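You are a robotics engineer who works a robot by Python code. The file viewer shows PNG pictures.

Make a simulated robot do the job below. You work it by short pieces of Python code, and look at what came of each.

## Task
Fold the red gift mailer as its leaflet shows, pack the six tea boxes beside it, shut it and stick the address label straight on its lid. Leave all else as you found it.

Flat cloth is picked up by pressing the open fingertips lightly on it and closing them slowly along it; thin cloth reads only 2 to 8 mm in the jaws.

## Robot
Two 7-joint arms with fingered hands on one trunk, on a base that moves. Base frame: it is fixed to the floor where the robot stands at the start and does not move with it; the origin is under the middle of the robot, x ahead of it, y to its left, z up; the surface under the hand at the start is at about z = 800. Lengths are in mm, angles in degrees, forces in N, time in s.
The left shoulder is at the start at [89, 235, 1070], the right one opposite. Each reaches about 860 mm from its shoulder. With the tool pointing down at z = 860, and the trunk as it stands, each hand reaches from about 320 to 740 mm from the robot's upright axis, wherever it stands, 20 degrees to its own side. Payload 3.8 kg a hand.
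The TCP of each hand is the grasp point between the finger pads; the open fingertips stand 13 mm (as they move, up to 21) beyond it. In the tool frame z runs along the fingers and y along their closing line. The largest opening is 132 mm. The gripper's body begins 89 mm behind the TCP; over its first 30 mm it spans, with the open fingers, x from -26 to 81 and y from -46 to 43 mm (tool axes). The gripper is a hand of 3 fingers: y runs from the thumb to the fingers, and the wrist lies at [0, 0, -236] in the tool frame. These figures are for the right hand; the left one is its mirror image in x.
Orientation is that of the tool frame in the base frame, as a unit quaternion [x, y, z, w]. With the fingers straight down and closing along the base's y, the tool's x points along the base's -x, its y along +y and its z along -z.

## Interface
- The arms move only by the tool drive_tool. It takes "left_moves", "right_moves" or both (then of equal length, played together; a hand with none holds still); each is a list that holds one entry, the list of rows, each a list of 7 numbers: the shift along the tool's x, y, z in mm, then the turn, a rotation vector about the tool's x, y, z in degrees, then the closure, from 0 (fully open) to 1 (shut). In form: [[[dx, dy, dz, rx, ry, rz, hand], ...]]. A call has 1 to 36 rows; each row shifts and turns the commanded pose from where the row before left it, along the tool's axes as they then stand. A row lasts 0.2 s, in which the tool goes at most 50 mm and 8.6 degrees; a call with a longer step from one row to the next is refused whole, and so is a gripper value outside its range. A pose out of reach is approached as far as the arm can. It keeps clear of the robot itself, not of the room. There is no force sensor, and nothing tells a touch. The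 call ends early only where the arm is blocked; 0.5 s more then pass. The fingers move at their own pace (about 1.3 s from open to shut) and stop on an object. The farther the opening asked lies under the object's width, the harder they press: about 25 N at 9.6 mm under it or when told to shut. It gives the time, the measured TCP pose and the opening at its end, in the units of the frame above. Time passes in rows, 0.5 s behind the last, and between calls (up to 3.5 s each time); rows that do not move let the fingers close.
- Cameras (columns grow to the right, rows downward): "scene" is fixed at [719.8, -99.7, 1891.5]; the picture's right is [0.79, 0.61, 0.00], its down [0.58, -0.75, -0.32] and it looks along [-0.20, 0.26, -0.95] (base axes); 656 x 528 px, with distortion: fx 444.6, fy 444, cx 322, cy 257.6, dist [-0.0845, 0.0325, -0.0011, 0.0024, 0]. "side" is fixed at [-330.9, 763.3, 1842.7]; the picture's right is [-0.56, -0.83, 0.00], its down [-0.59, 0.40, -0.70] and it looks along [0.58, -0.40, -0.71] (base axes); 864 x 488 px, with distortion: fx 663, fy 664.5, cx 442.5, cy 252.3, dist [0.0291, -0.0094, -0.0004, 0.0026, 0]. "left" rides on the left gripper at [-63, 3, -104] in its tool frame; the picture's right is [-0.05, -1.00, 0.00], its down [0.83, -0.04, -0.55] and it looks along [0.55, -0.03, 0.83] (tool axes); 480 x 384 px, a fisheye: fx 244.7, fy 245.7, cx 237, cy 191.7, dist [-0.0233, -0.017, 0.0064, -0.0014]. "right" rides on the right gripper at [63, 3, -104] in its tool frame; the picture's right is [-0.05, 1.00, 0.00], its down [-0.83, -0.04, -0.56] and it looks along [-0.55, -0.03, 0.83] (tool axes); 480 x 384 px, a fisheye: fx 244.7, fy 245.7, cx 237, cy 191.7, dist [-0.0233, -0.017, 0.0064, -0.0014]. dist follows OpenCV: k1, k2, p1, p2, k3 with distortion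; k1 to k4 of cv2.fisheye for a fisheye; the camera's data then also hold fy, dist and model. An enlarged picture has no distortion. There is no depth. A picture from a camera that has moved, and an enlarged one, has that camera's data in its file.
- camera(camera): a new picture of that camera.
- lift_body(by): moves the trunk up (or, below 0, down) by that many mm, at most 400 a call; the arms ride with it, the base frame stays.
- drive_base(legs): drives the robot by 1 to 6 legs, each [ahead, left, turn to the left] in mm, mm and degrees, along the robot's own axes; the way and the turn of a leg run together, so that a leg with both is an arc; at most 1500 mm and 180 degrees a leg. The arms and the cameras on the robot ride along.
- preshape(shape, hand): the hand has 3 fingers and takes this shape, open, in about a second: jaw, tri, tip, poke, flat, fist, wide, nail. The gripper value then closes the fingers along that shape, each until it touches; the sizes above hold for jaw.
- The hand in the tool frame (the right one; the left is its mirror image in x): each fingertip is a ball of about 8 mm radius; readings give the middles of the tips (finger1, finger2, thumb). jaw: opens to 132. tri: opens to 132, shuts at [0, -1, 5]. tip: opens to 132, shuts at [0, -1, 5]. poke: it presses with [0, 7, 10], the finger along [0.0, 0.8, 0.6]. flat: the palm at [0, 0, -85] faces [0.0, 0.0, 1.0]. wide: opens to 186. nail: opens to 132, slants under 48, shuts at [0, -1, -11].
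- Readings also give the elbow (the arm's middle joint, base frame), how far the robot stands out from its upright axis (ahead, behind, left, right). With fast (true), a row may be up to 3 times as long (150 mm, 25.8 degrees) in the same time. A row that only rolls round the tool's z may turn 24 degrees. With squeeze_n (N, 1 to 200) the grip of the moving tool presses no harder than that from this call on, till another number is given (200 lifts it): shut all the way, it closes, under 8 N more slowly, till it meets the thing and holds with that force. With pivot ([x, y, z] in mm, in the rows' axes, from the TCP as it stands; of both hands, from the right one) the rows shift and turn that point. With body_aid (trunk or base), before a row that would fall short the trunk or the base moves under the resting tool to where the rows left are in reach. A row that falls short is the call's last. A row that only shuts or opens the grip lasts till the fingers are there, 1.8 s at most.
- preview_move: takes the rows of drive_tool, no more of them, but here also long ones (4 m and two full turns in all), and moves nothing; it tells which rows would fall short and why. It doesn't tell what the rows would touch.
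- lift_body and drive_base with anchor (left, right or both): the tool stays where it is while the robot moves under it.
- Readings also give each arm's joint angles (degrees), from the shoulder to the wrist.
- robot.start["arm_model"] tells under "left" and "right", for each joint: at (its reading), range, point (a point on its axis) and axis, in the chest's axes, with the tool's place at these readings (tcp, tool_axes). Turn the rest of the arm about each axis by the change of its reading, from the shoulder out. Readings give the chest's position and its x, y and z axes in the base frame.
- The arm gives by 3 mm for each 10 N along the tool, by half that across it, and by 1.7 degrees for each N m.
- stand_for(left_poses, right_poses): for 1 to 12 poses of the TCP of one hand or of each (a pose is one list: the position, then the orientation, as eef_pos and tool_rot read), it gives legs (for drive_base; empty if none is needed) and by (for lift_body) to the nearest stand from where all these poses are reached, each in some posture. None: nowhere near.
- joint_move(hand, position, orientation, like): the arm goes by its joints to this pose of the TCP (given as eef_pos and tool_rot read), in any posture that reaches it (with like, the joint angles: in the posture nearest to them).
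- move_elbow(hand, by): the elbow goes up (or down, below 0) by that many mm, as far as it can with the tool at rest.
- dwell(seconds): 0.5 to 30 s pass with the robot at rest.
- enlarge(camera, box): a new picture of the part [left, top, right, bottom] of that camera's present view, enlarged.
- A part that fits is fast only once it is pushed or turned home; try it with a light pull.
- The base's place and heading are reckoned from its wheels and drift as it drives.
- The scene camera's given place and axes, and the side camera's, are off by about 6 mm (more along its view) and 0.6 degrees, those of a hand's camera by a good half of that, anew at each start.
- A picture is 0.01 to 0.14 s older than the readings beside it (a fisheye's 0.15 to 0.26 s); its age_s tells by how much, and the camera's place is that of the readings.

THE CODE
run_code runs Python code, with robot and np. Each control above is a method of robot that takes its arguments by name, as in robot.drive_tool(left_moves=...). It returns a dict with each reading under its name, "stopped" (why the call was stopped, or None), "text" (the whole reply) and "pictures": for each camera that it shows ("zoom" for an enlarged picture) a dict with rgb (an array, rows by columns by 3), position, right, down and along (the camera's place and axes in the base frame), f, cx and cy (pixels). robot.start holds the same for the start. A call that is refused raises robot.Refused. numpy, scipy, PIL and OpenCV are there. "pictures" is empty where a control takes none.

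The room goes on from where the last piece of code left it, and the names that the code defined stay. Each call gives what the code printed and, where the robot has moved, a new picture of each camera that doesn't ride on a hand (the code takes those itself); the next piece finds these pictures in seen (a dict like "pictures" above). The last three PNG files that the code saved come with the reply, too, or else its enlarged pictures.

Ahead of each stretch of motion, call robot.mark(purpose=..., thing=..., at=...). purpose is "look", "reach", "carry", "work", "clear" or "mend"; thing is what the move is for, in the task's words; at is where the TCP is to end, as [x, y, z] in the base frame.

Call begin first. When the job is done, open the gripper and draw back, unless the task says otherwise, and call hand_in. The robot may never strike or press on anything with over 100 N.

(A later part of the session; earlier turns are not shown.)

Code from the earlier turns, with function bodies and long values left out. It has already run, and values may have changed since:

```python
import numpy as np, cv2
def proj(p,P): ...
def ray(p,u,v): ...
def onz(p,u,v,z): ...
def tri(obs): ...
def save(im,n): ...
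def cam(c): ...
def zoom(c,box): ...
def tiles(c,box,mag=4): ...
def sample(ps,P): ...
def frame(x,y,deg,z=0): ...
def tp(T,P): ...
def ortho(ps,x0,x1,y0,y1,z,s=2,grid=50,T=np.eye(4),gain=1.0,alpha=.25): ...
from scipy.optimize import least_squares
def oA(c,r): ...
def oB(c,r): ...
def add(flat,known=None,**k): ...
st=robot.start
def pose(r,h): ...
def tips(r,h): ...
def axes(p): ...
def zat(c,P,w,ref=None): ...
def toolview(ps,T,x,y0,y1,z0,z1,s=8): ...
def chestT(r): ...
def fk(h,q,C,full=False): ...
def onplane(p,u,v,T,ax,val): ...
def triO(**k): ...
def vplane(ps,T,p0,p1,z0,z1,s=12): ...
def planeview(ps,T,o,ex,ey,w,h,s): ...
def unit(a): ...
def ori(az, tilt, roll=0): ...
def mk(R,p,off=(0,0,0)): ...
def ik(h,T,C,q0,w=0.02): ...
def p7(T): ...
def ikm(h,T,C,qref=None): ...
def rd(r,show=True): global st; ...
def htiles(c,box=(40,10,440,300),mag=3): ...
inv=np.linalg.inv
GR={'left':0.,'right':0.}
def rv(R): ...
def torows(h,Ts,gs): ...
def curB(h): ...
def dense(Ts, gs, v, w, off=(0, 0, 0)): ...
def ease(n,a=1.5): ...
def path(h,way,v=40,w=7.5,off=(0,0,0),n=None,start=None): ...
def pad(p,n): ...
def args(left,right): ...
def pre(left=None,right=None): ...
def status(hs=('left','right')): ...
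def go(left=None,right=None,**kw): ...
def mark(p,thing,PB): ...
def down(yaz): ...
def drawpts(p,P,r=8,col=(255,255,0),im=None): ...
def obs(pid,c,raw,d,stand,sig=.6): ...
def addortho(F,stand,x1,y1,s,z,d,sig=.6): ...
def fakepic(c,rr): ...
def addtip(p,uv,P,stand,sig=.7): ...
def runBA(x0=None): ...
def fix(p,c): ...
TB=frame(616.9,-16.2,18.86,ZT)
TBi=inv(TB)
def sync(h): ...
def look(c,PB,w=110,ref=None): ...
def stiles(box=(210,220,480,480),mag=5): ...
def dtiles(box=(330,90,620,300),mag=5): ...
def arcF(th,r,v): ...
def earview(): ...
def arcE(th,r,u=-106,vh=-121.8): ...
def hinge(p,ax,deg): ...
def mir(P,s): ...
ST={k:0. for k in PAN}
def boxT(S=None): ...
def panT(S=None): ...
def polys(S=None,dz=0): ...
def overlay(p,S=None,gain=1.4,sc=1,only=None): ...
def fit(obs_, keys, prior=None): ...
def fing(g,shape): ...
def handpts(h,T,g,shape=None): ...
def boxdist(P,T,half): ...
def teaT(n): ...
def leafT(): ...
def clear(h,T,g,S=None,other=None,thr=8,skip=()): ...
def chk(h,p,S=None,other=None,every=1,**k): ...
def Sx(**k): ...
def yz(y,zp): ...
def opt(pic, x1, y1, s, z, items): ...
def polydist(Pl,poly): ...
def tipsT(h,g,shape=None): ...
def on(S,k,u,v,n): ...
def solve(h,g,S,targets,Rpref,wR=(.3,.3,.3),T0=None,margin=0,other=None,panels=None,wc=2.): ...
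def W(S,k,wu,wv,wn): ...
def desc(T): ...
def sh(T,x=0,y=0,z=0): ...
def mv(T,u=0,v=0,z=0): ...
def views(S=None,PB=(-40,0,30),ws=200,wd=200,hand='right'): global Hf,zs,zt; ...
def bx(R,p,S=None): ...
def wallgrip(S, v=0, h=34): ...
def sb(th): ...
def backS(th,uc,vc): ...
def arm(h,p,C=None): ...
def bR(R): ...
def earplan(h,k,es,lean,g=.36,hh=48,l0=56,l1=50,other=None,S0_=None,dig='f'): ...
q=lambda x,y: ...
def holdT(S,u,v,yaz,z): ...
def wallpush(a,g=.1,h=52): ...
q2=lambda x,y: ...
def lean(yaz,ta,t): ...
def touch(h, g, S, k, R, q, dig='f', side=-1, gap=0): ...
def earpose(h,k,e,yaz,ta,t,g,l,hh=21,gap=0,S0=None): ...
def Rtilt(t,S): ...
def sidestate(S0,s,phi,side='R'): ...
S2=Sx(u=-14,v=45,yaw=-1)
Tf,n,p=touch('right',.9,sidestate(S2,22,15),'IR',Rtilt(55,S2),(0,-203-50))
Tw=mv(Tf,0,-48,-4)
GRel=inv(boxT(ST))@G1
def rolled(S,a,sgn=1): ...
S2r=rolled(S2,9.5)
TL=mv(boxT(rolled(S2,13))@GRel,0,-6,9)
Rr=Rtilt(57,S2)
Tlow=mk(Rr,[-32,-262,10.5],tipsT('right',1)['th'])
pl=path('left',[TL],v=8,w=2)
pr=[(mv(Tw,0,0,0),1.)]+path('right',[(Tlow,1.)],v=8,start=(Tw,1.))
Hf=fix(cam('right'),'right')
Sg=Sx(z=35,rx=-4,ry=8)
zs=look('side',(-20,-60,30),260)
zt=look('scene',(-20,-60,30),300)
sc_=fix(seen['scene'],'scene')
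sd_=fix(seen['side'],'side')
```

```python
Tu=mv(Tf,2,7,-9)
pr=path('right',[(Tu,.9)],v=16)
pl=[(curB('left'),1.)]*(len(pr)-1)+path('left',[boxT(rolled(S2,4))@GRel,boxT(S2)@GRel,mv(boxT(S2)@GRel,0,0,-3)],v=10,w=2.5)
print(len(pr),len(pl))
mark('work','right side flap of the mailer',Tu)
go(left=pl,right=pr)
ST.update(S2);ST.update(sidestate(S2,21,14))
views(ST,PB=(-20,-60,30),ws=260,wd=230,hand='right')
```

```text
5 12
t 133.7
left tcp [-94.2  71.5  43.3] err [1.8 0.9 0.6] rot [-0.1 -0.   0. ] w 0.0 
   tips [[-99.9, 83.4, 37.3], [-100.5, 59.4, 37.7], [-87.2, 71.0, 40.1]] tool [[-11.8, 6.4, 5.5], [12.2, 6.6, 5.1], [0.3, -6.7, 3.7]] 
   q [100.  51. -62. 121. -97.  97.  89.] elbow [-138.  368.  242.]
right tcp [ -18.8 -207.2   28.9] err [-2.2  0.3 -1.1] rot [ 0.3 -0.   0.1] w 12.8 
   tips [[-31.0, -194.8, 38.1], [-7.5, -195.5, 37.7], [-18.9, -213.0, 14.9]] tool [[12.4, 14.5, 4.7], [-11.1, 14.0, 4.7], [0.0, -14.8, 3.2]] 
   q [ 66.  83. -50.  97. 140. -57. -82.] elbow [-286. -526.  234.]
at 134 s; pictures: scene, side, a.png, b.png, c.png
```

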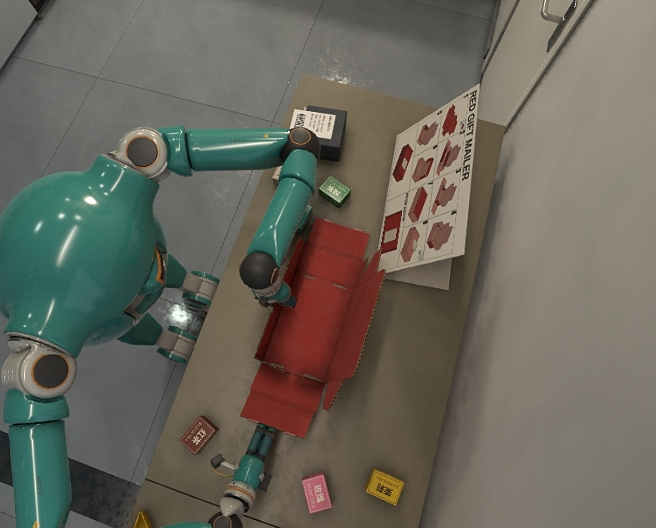

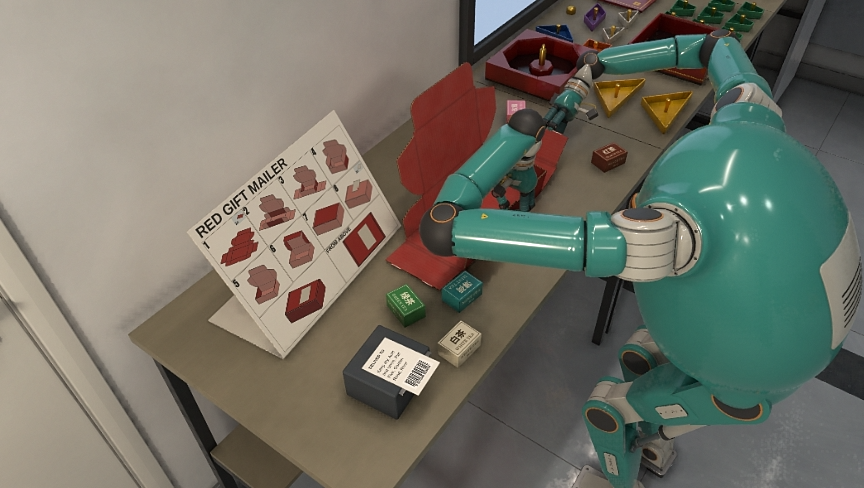

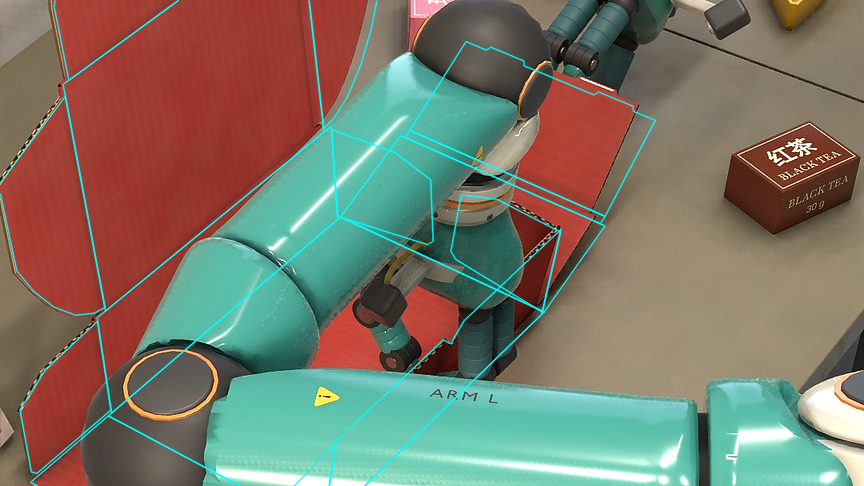

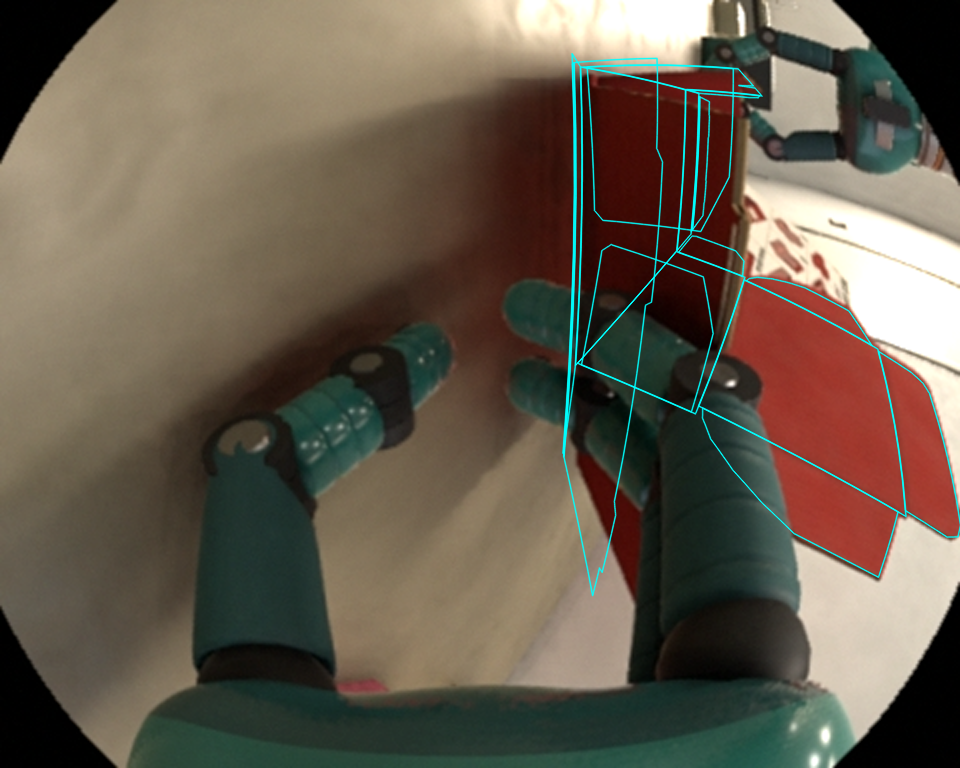

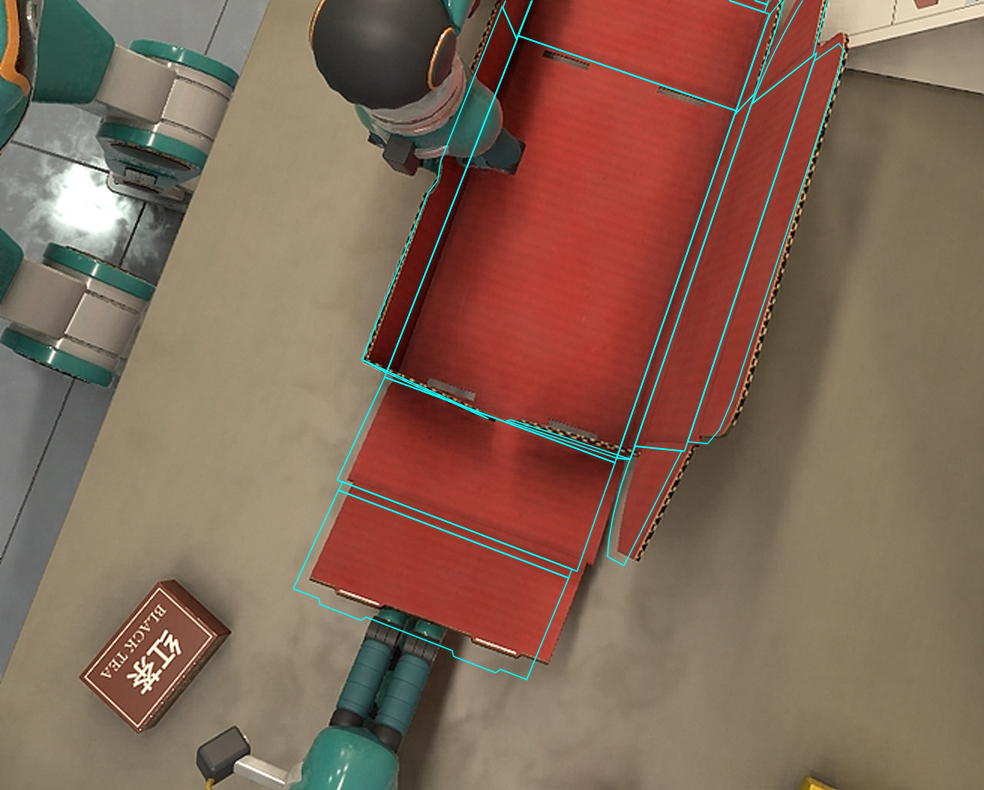

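```python
def fit(obs_,keys,prior=None):
    def upd(S,x):
        for k,a in zip(keys,x):
            if k[:2]=='ph': S['T'+k[2]]=S['I'+k[2]]=float(a)/2
            else: S[k]=float(a)
        return S
    def f(x):
        Ts=panT(upd(dict(ST),x))
        r=[(proj(p,tp(TB@Ts[k],[q[0],q[1],q[2] if len(q)>2 else 0]))-np.array(px))*np.linalg.norm(tp(TB,[0,0,50])-p['position'])/p['f'] for p,k,q,px in obs_]
        return np.concatenate(r+[(x-x0)*1e-3])
    x0=np.array([ST['T'+k[2]]+ST['I'+k[2]] if k[:2]=='ph' else ST[k] for k in keys],float);s=least_squares(f,x0);upd(ST,s.x)
    print({k:round(float(a),1) for k,a in zip(keys,s.x)},'res',s.fun[:-len(keys)].round(1))
fit([(zt,'IR',(-73.3,-274.3),q(310,577)),(zt,'IR',(73.3,-274.3),q(550,662)),(zt,'SR',(79.8,-197),q(594,564)),(zt,'SR',(-79.8,-197),q(348,480)),(zt,'F',(-151.7,-120.2),q(370,361)),(zt,'floor',(-42,117),q(566,60)),(zt,'floor',(42,117),q(680,95)),(zt,'floor',(-42,-117),q(451,388)),(zs,'IR',(-73.3,-274.3),(638,105)),(zs,'SR',(-79.8,-197),(598,222)),(zs,'F',(-151.7,-120.2),(557,229)),(Hf,'IR',(-73.3,-274.3),q2(748,113)),(Hf,'SR',(-79.8,-197),q2(598,80))],['u','v','yaw','SR','phR','F'])
save(overlay(Hf,ST,sc=2),'b');save(overlay(zt,ST,sc=1.5),'c')
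print(clear('right',pose(st,'right') if False else TBi@pose(st,'right'),.9,ST,thr=12))
```

```text
{'u': -11.5, 'v': 47.7, 'yaw': 0.4, 'SR': 26.4, 'phR': 16.7, 'F': 84.3} res [-1.  -0.5 -1.8 -0.1 -1.8 -0.7 -0.1 -1.6 -1.5 -0.5  0.1 -0.9  1.1  0.4 -0.5 -0.2  0.1 -0.5 -2.8 -3.6 -1.3 -1.  -0.4  2.5 -1.5 -3.4]
{'table:thtip': 6.8, 'table:thd': 9.1, 'table:thm': 9.9, 'table:thp': 8.4, 'IR:f1m': 5.6, 'IR:f1p': 5.6, 'IR:f2m': 6.2, 'IR:f2p': 6.5}
at 134 s; pictures: b.png, c.png
```

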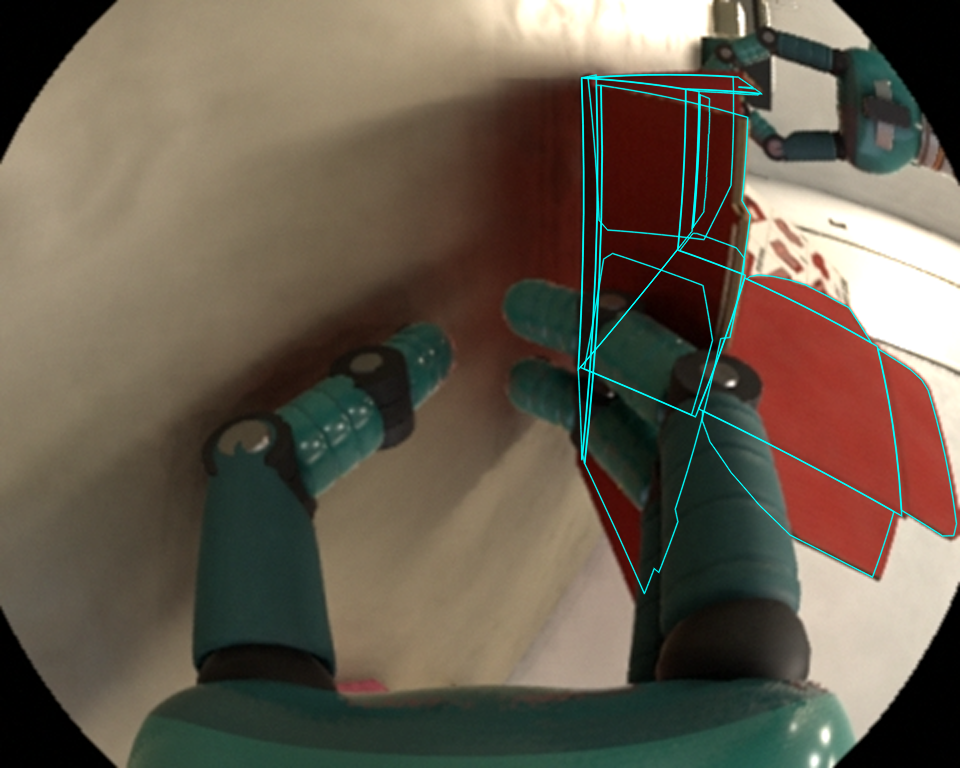

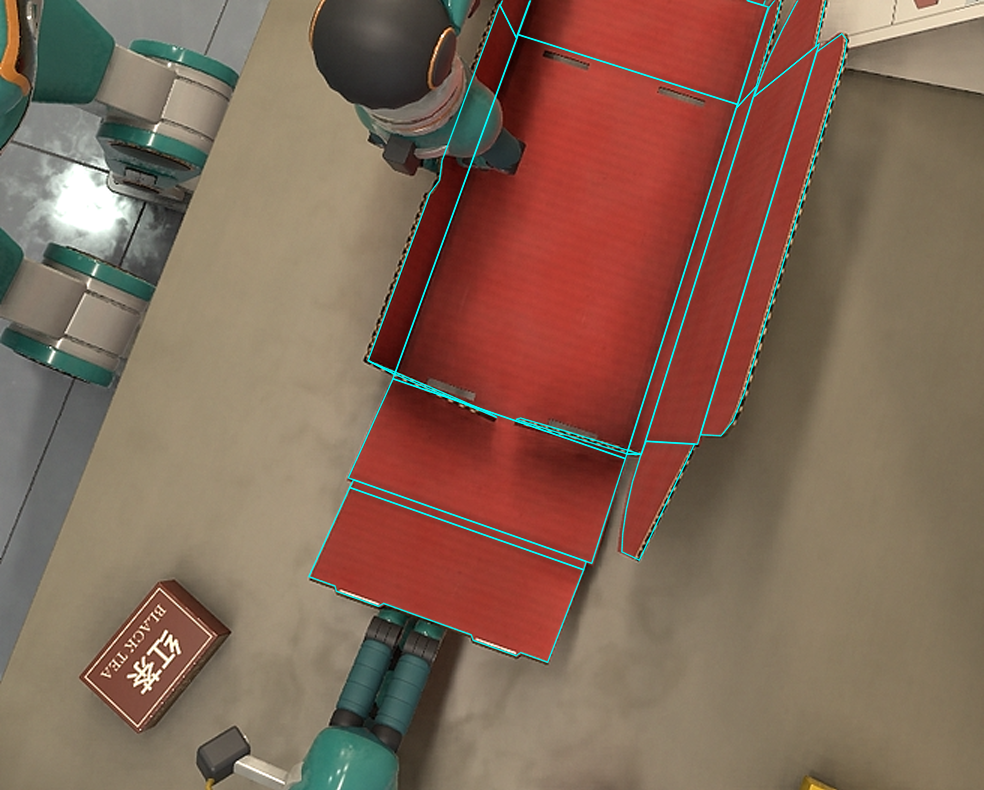

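```python
def twopt(h,S,lf,ht,side='R',uc=0,gap=0):
    s=-1 if side=='R' else 1
    Pf=on(S,'I'+side,uc,s*(203+lf),-10.2);Pt=on(S,'S'+side,uc,s*(123.2+ht),-10.2-gap)
    d=np.linalg.norm(Pf-Pt);g=1-(d/2-8.5)/66
    return mk(yz(Pf-Pt,boxT(S)[:3,:3]@[0,-s,-1.5]),(Pf+Pt)/2,[0,0,4.8]),float(g)
Sb=Sx()
K1=[];SS1=[]
for s,phi,l,g in ((36,22,50,.9),(48,30,50,.8),(60,40,50,.68)):
    S=sidestate(Sb,s,phi);T,n,p=touch('right',g,S,'IR',Rtilt(57,Sb),(0,-203-l));K1.append((T,g));SS1.append(S)
    print(s,phi,desc(T),g,n,p,clear('right',T,g,S,thr=9),arm('right',[(T,g)])[0][0])
for s,phi,lf,ht,gap in ((68,58,50,64,8),(74,70,50,62,0),(82,74,50,60,0),(89,80,50,58,0),(89,100,50,52,0),(89,120,50,45,0),(89,140,49,38,0),(89,160,48,30,0),(90,178,48,26,0)):
    S=sidestate(Sb,s,phi);T,g=twopt('right',S,lf,ht,gap=gap);K1.append((T,g));SS1.append(S)
    print(s,phi,desc(T),round(g,2),clear('right',T,g,S,thr=3),arm('right',[(T,g)])[0][0], {k:v for k,v in clear('right',T,g,S,thr=40).items() if k[:3] in('oth','dR:','lid')})
```

```text
36 22 tcp [ -10. -187.   76.] tilt 57 toward 90 yaz 90 0.9 f1tip [ -12. -253.  -10.] {'IR:f1tip': 0.0, 'IR:f1d': 1.4, 'IR:f1m': 4.4, 'IR:f2tip': 0.0, 'IR:f2d': 1.4, 'IR:f2m': 4.4} [ 72.  82. -49.  97. 141. -59. -77.]
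48 30 tcp [ -10. -164.   93.] tilt 57 toward 90 yaz 90 0.8 f1tip [ -12. -253.  -10.] {'IR:f1tip': -0.0, 'IR:f1d': 3.2, 'IR:f2tip': -0.0, 'IR:f2d': 3.2} [ 75.  81. -50.  99. 140. -58. -73.]
60 40 tcp [ -10. -135.  100.] tilt 57 toward 90 yaz 90 0.68 f1tip [ -12. -253.  -10.] {'IR:f1tip': 0.0, 'IR:f1d': 4.6, 'IR:f2tip': 0.0, 'IR:f2d': 4.6} [ 78.  79. -51. 102. 137. -55. -68.]
68 58 tcp [ -11. -103.   90.] tilt 63 toward 90 yaz 90 0.55 {'IR:f1tip': -0.2, 'IR:f2tip': -0.2} [ 75.  75. -51. 102. 139. -50. -71.] {}
74 70 tcp [-11. -85.  89.] tilt 53 toward 90 yaz 90 0.59 {'SR:thtip': -0.1, 'IR:f1tip': -0.2, 'IR:f2tip': -0.2} [ 84.  74. -57. 104. 127. -51. -56.] {}
82 74 tcp [-11. -71.  87.] tilt 44 toward 90 yaz 90 0.58 {'SR:thtip': -0.1, 'IR:f1tip': -0.2, 'IR:f2tip': -0.2} [ 92.  70. -60. 105. 115. -56. -43.] {}
89 80 tcp [-11. -59.  83.] tilt 33 toward 90 yaz 90 0.58 {'SR:thtip': -0.1, 'IR:f1tip': -0.2, 'IR:f2tip': -0.2} [ 98.  65. -62. 105. 106. -64. -32.] {}
89 100 tcp [-11. -56.  71.] tilt 23 toward 90 yaz 90 0.59 {'SR:thtip': -0.1, 'SR:thd': 2.4, 'IR:f1tip': -0.2, 'IR:f2tip': -0.2} [102.  60. -65. 104. 100. -72. -26.] {}
89 120 tcp [-11. -56.  59.] tilt 15 toward 90 yaz 90 0.63 {'SR:thtip': -0.0, 'SR:thd': 1.6, 'IR:f1tip': -0.1, 'IR:f2tip': -0.1} [106.  56. -69. 102.  96. -78. -21.] {}
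89 140 tcp [-11. -60.  47.] tilt 8 toward 90 yaz 90 0.71 {'eFR:thtip': 2.8, 'SR:thtip': -0.0, 'SR:thd': 1.0, 'IR:f1tip': -0.1, 'IR:f2tip': -0.1} [108.  53. -71. 100.  93. -82. -19.] {}
89 160 tcp [-11. -66.  38.] tilt 5 toward 90 yaz 90 0.81 {'eFR:thtip': 2.1, 'SR:thtip': -0.0, 'SR:thd': 0.8, 'IR:f1tip': -0.1, 'IR:f1d': 1.8, 'IR:f2tip': -0.1, 'IR:f2d': 1.8} [108.  52. -72. 100.  92. -84. -19.] {}
90 178 tcp [-11. -72.  32.] tilt 1 toward 90 yaz 90 0.92 {'eFR:thtip': 1.5, 'eFR:thd': 2.1, 'SR:thtip': -0.0, 'SR:thd': 0.5, 'SR:thm': 1.8, 'IR:f1tip': -0.0, 'IR:f1d': 0.6, 'IR:f1m': 2.1, 'IR:f2tip': -0.0, 'IR:f2d': 0.6, 'IR:f2m': 2.1} [109.  50. -74.  98.  91. -87. -18.] {}
at 134 s; pictures: none, as the robot has not moved
```

```python
pr=path('right',K1[:4],v=15,w=3)
print(len(pr),[round(g,2) for T,g in pr])
mark('work','right side wall of the mailer',pr[-1][0])
go(left=[(mv(curB('left'),0,0,-3),1.)],right=pr)
ST.update(SS1[3])
views(ST,PB=(-20,-60,50),ws=240,wd=210,hand='right')
```

```text
12 [0.9, 0.9, 0.9, 0.9, 0.88, 0.82, 0.77, 0.71, 0.65, 0.6, 0.56, 0.55]
t 137.2
left tcp [-94.2  71.4  42.9] err [1.7 0.8 3.2] rot [-0.1 -0.1  0. ] w 0.0 
   tips [[-99.9, 83.3, 36.9], [-100.6, 59.3, 37.3], [-87.2, 71.0, 39.7]] tool [[-11.8, 6.4, 5.5], [12.2, 6.6, 5.1], [0.3, -6.7, 3.7]] 
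   q [ 99.  51. -62. 121. -97.  97.  89.] elbow [-138.  367.  243.]
right tcp [ -13.1 -102.4   88.7] err [-2.6  0.8 -1.2] rot [ 0.1 -0.2  0.1] w 58.9 
   tips [[-24.8, -79.8, 119.8], [-1.7, -80.9, 120.6], [-12.4, -116.3, 52.5]] tool [[11.4, 38.0, 6.0], [-11.7, 38.1, 4.5], [-0.5, -38.6, 4.1]] 
   q [ 73.  74. -49. 102. 137. -51. -70.] elbow [-248. -500.  216.]
at 137 s; pictures: scene, side, a.png, b.png, c.png
```

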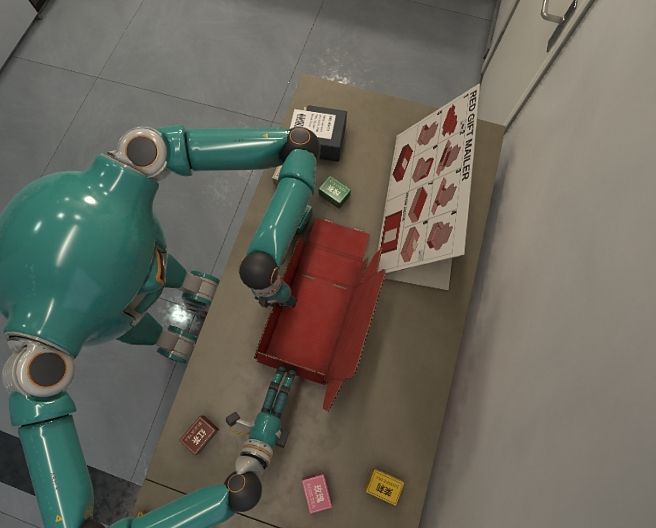

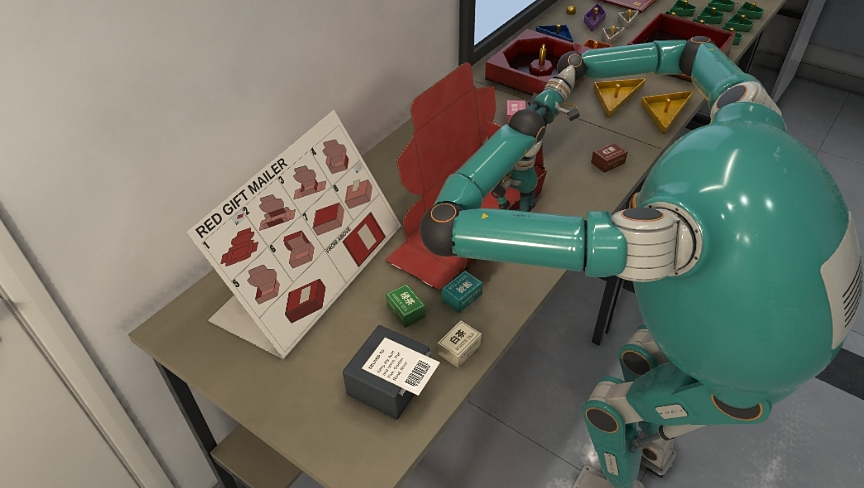

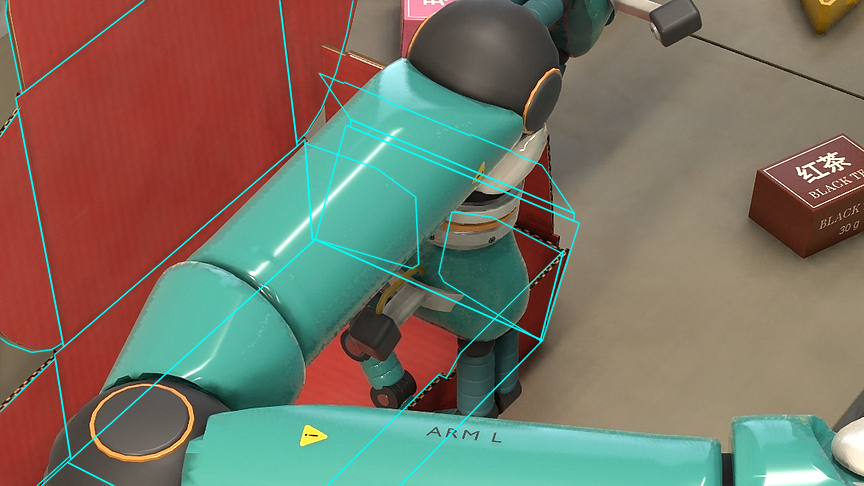

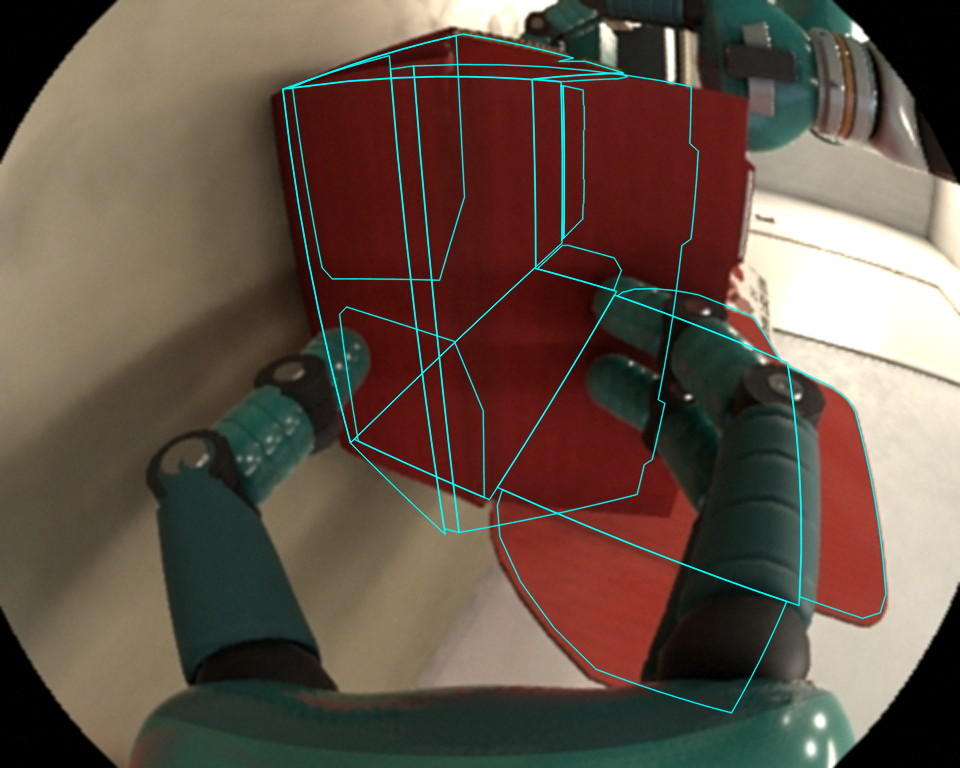

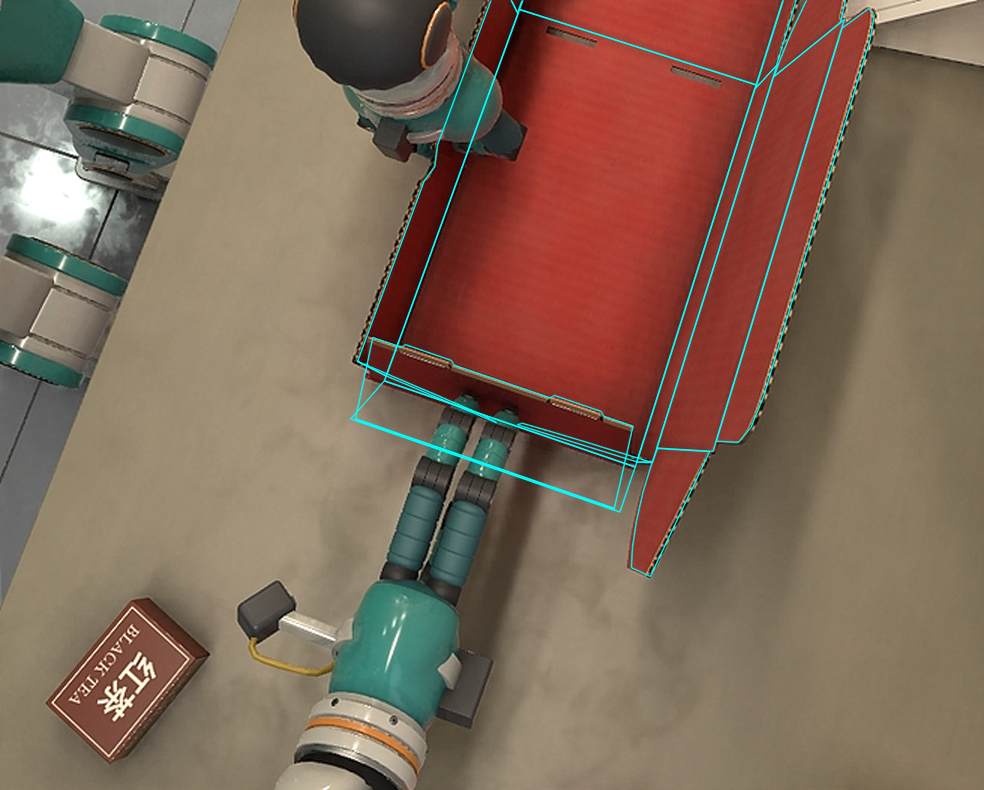

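```python
ST.update(sidestate(ST,85,20))
fit([(zt,'IR',(-73.3,-274.3),q(373,338)),(zt,'IR',(73.3,-274.3),q(632,427)),(zt,'SR',(-79.8,-197,-2),q(366,377)),(zt,'SR',(79.8,-197,-2),q(636,466)),(zt,'floor',(-42,117),q(571,37)),(zt,'floor',(42,117),q(696,75)),(zt,'F',(-151.7,-120.2),q(359,361)),(Hf,'IR',(-73.3,-274.3,-2),q2(748,97)),(Hf,'IR',(73.3,-274.3,-2),q2(671,515)),(Hf,'SR',(-79.8,-197,-2),q2(447,50)),(Hf,'SR',(79.8,-197,-2),q2(484,505)),(zs,'IR',(73.3,-274.3),(321,46)),(zs,'SR',(-79.8,-197),(560,236))],['u','v','yaw','SR','phR','F'])
save(overlay(Hf,ST,sc=2),'b')
Ta=TBi@pose(st,'right');print(tp(inv(panT()['IR']),tp(Ta,tipsT('right',.55)['f'])))
zz=look('right',on(ST,'SR',-60,-190,0),70);save(zz['rgb'],'c')
```

```text
{'u': -11.3, 'v': 47.9, 'yaw': 0.5, 'SR': 86.8, 'phR': 16.9, 'F': 84.6} res [-3.1 -0.6  0.5 -0.2 -1.3  2.2 -1.8  3.8  0.2 -1.   0.1 -0.2 -0.1  0.3  3.   0.6  2.3 -1.7  3.5  3.2 -0.8 -2.  -0.3  0.4 -1.3 -0.1]
[  -3.3 -241.3  -11. ]
at 137 s; pictures: b.png, c.png
```

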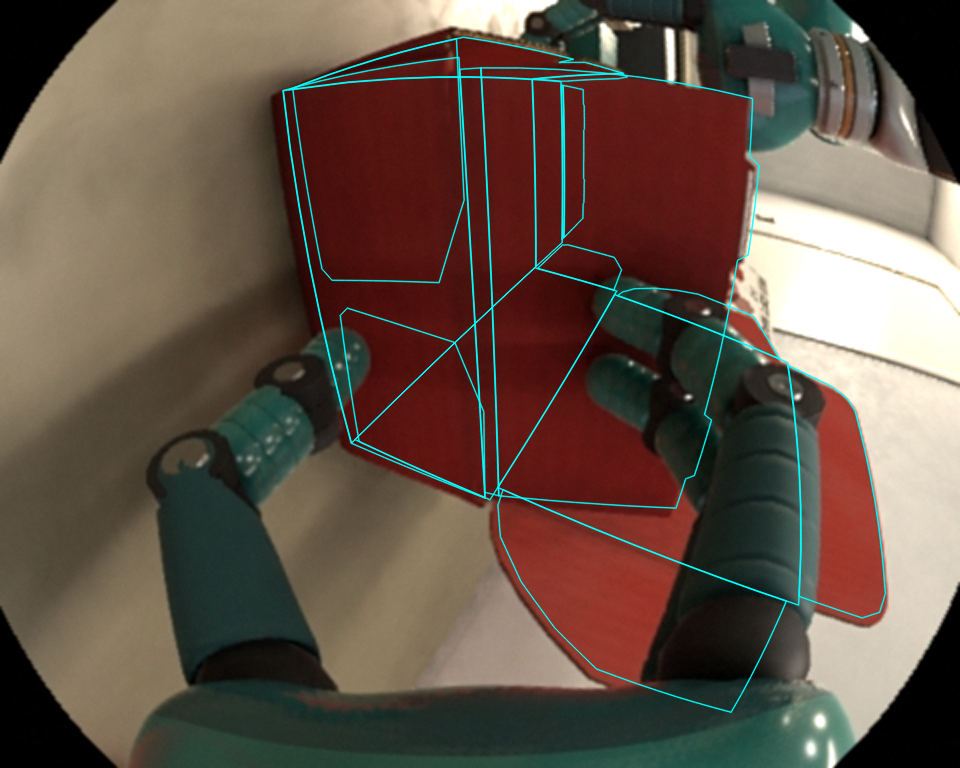

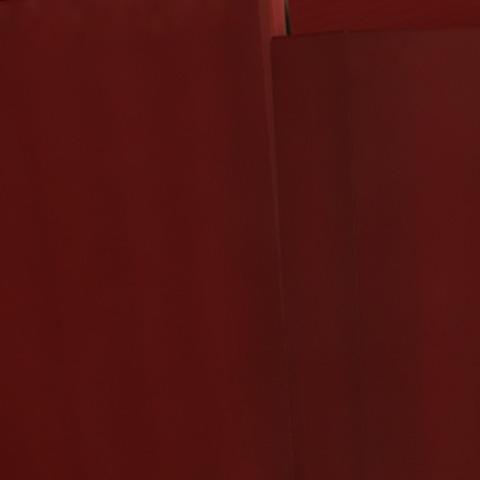

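```python
Sb=Sx()
K2=[];SS2=[]
for s,phi,lf,ht,gap in ((89,35,44,52,13),(89,55,48,54,7),(89,80,50,55,2),(89,100,50,51,0),(89,120,50,45,0),(89,140,49,38,0),(89,160,48,30,0),(90,178,48,26,0)):
    S=sidestate(Sb,s,phi);T,g=twopt('right',S,lf,ht,gap=gap);K2.append((mv(T,2,0,0),g));SS2.append(S);print(phi,desc(T),round(g,2))
def holdg(p,g0,step=.025):
    out=[]
    for T,g in p:
        if abs(g-g0)>=step: g0=g
        out.append((T,g0))
    return out
pr=holdg(path('right',K2[:4],v=10,w=4),GR['right']);print(len(pr),[round(g,2) for T,g in pr])
mark('work','right inner flap of the mailer',pr[-1][0])
go(right=pr)
ST.update(SS2[3])
views(ST,PB=(-20,-50,50),ws=220,wd=200,hand='right')
```

```text
35 tcp [-10. -83.  90.] tilt 60 toward 91 yaz 91 0.51
55 tcp [-10. -71.  89.] tilt 50 toward 91 yaz 91 0.51
80 tcp [-10. -60.  81.] tilt 35 toward 91 yaz 91 0.55
100 tcp [-10. -56.  71.] tilt 24 toward 91 yaz 91 0.59
120 tcp [-10. -56.  59.] tilt 15 toward 91 yaz 91 0.63
140 tcp [-10. -59.  47.] tilt 8 toward 91 yaz 91 0.71
160 tcp [-10. -65.  38.] tilt 5 toward 91 yaz 91 0.81
178 tcp [-10. -72.  32.] tilt 1 toward 91 yaz 91 0.92
13 [0.55, 0.52, 0.52, 0.52, 0.52, 0.52, 0.52, 0.52, 0.55, 0.55, 0.55, 0.58, 0.58]
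t 140.2
left tcp [-94.1  71.3  42.9] err [1.8 0.7 3.2] rot [-0.1 -0.1  0. ] w 0.0 
   tips [[-99.8, 83.2, 36.9], [-100.5, 59.2, 37.3], [-87.1, 70.9, 39.7]] tool [[-11.8, 6.4, 5.5], [12.2, 6.6, 5.1], [0.3, -6.7, 3.7]] 
   q [100.  51. -62. 121. -97.  97.  89.] elbow [-139.  370.  242.]
right tcp [-10.5 -56.5  69.6] err [-2.2 -0.8 -1.2] rot [ 0.3 -0.2  0.2] w 55.0 
   tips [[-23.3, -21.9, 79.6], [1.0, -21.4, 79.2], [-9.8, -89.0, 51.1]] tool [[12.3, 35.8, 5.2], [-12.0, 35.8, 5.7], [-0.2, -37.2, 3.5]] 
   q [107.  62. -73. 104. 104. -66. -28.] elbow [-162. -414.  295.]
at 140 s; pictures: scene, side, a.png, b.png, c.png
```

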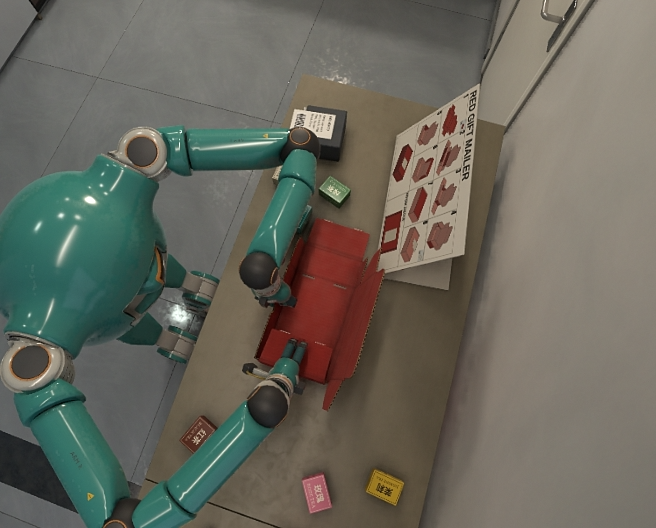

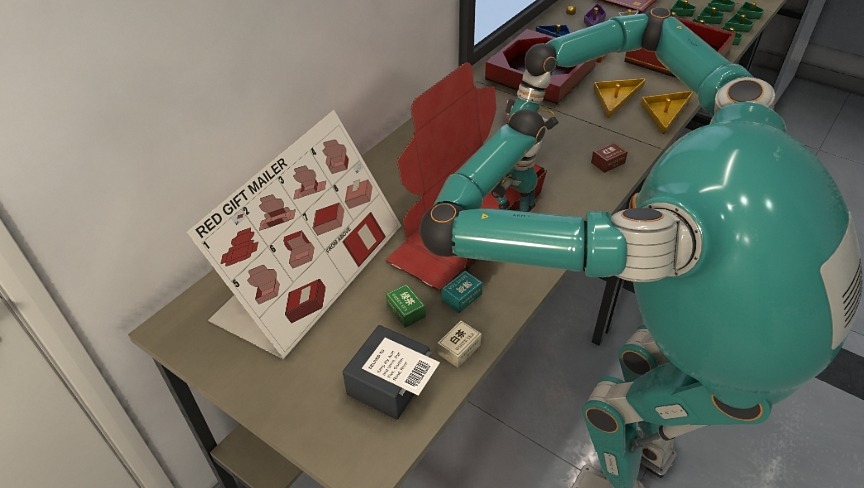

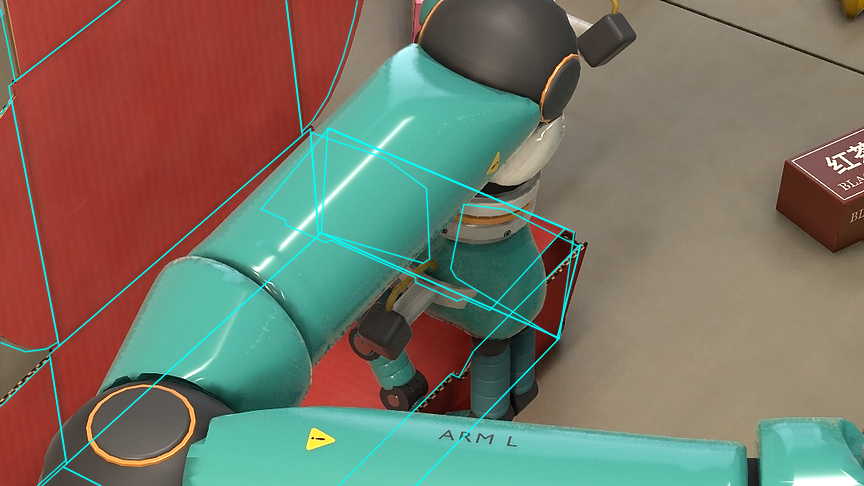

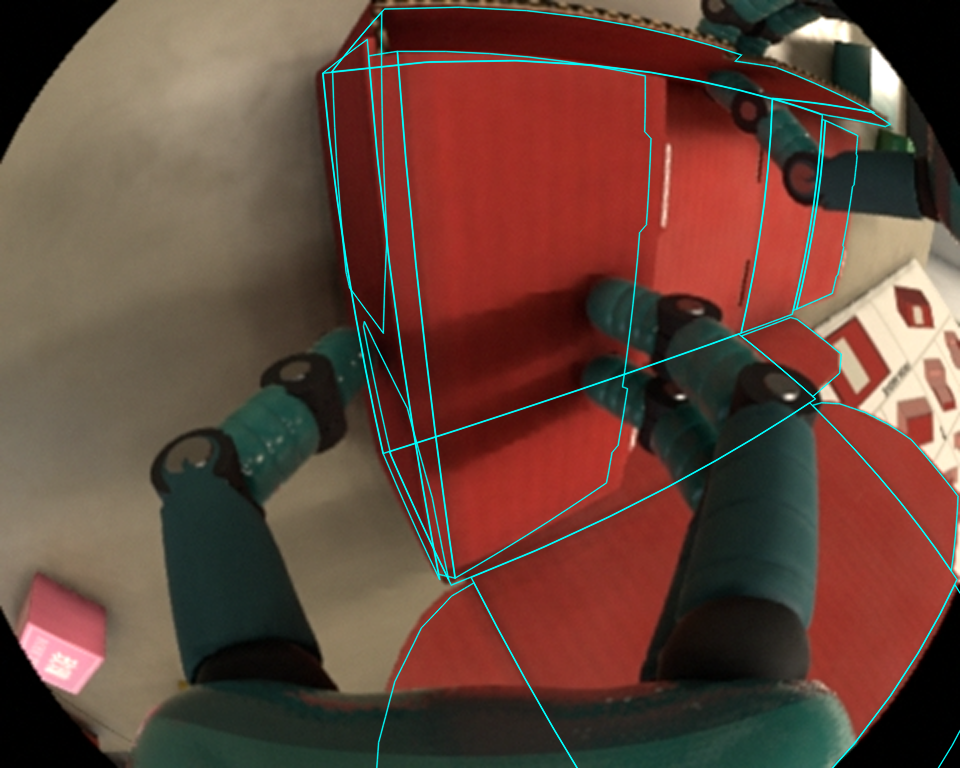

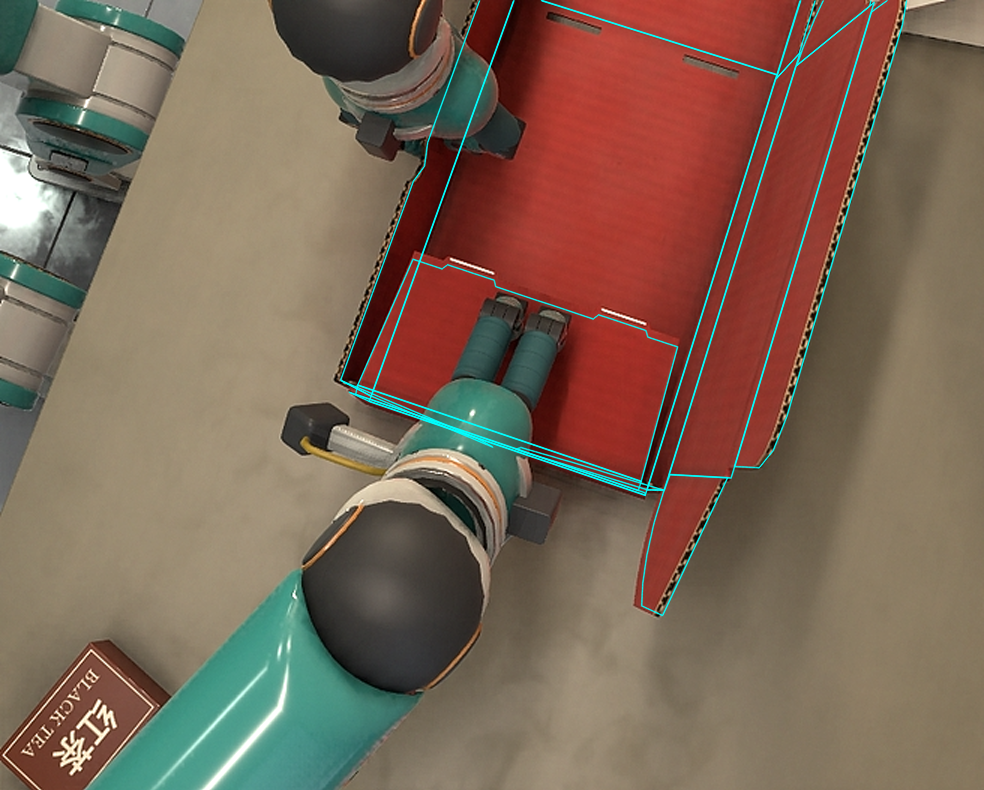

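```python
pr=holdg(path('right',K2[4:7],v=7,w=3.5),GR['right']);print(len(pr),[round(g,2) for T,g in pr])
mark('work','right inner flap of the mailer',pr[-1][0])
go(right=pr)
ST.update(SS2[6])
views(ST,PB=(-20,-50,40),ws=180,wd=200,hand='right')
Hl=fix(cam('left'),'left');save(overlay(Hl,ST,sc=2),'a')
```

```text
8 [0.58, 0.58, 0.62, 0.65, 0.69, 0.74, 0.79, 0.79]
t 142.3
left tcp [-94.4  71.3  42.9] err [1.5 0.7 3.2] rot [-0.1 -0.1  0. ] w 0.0 
   tips [[-100.2, 83.1, 36.9], [-100.3, 59.4, 38.3], [-87.4, 71.8, 40.2]] tool [[-11.8, 6.4, 5.5], [11.9, 6.0, 4.1], [-0.7, -6.8, 3.3]] 
   q [100.  51. -62. 121. -97.  97.  89.] elbow [-139.  370.  242.]
right tcp [-10.6 -65.   37.8] err [-2.3  0.5  0.2] rot [ 0.3 -0.   0.2] w 32.5 
   tips [[-23.5, -39.7, 35.0], [0.8, -40.9, 34.9], [-10.5, -87.2, 31.9]] tool [[12.6, 25.0, 5.3], [-11.7, 23.5, 5.3], [0.2, -22.7, 3.7]] 
   q [115.  53. -83. 100.  97. -77. -20.] elbow [-132. -359.  310.]
at 143 s; pictures: scene, side, b.png, c.png, a.png
```

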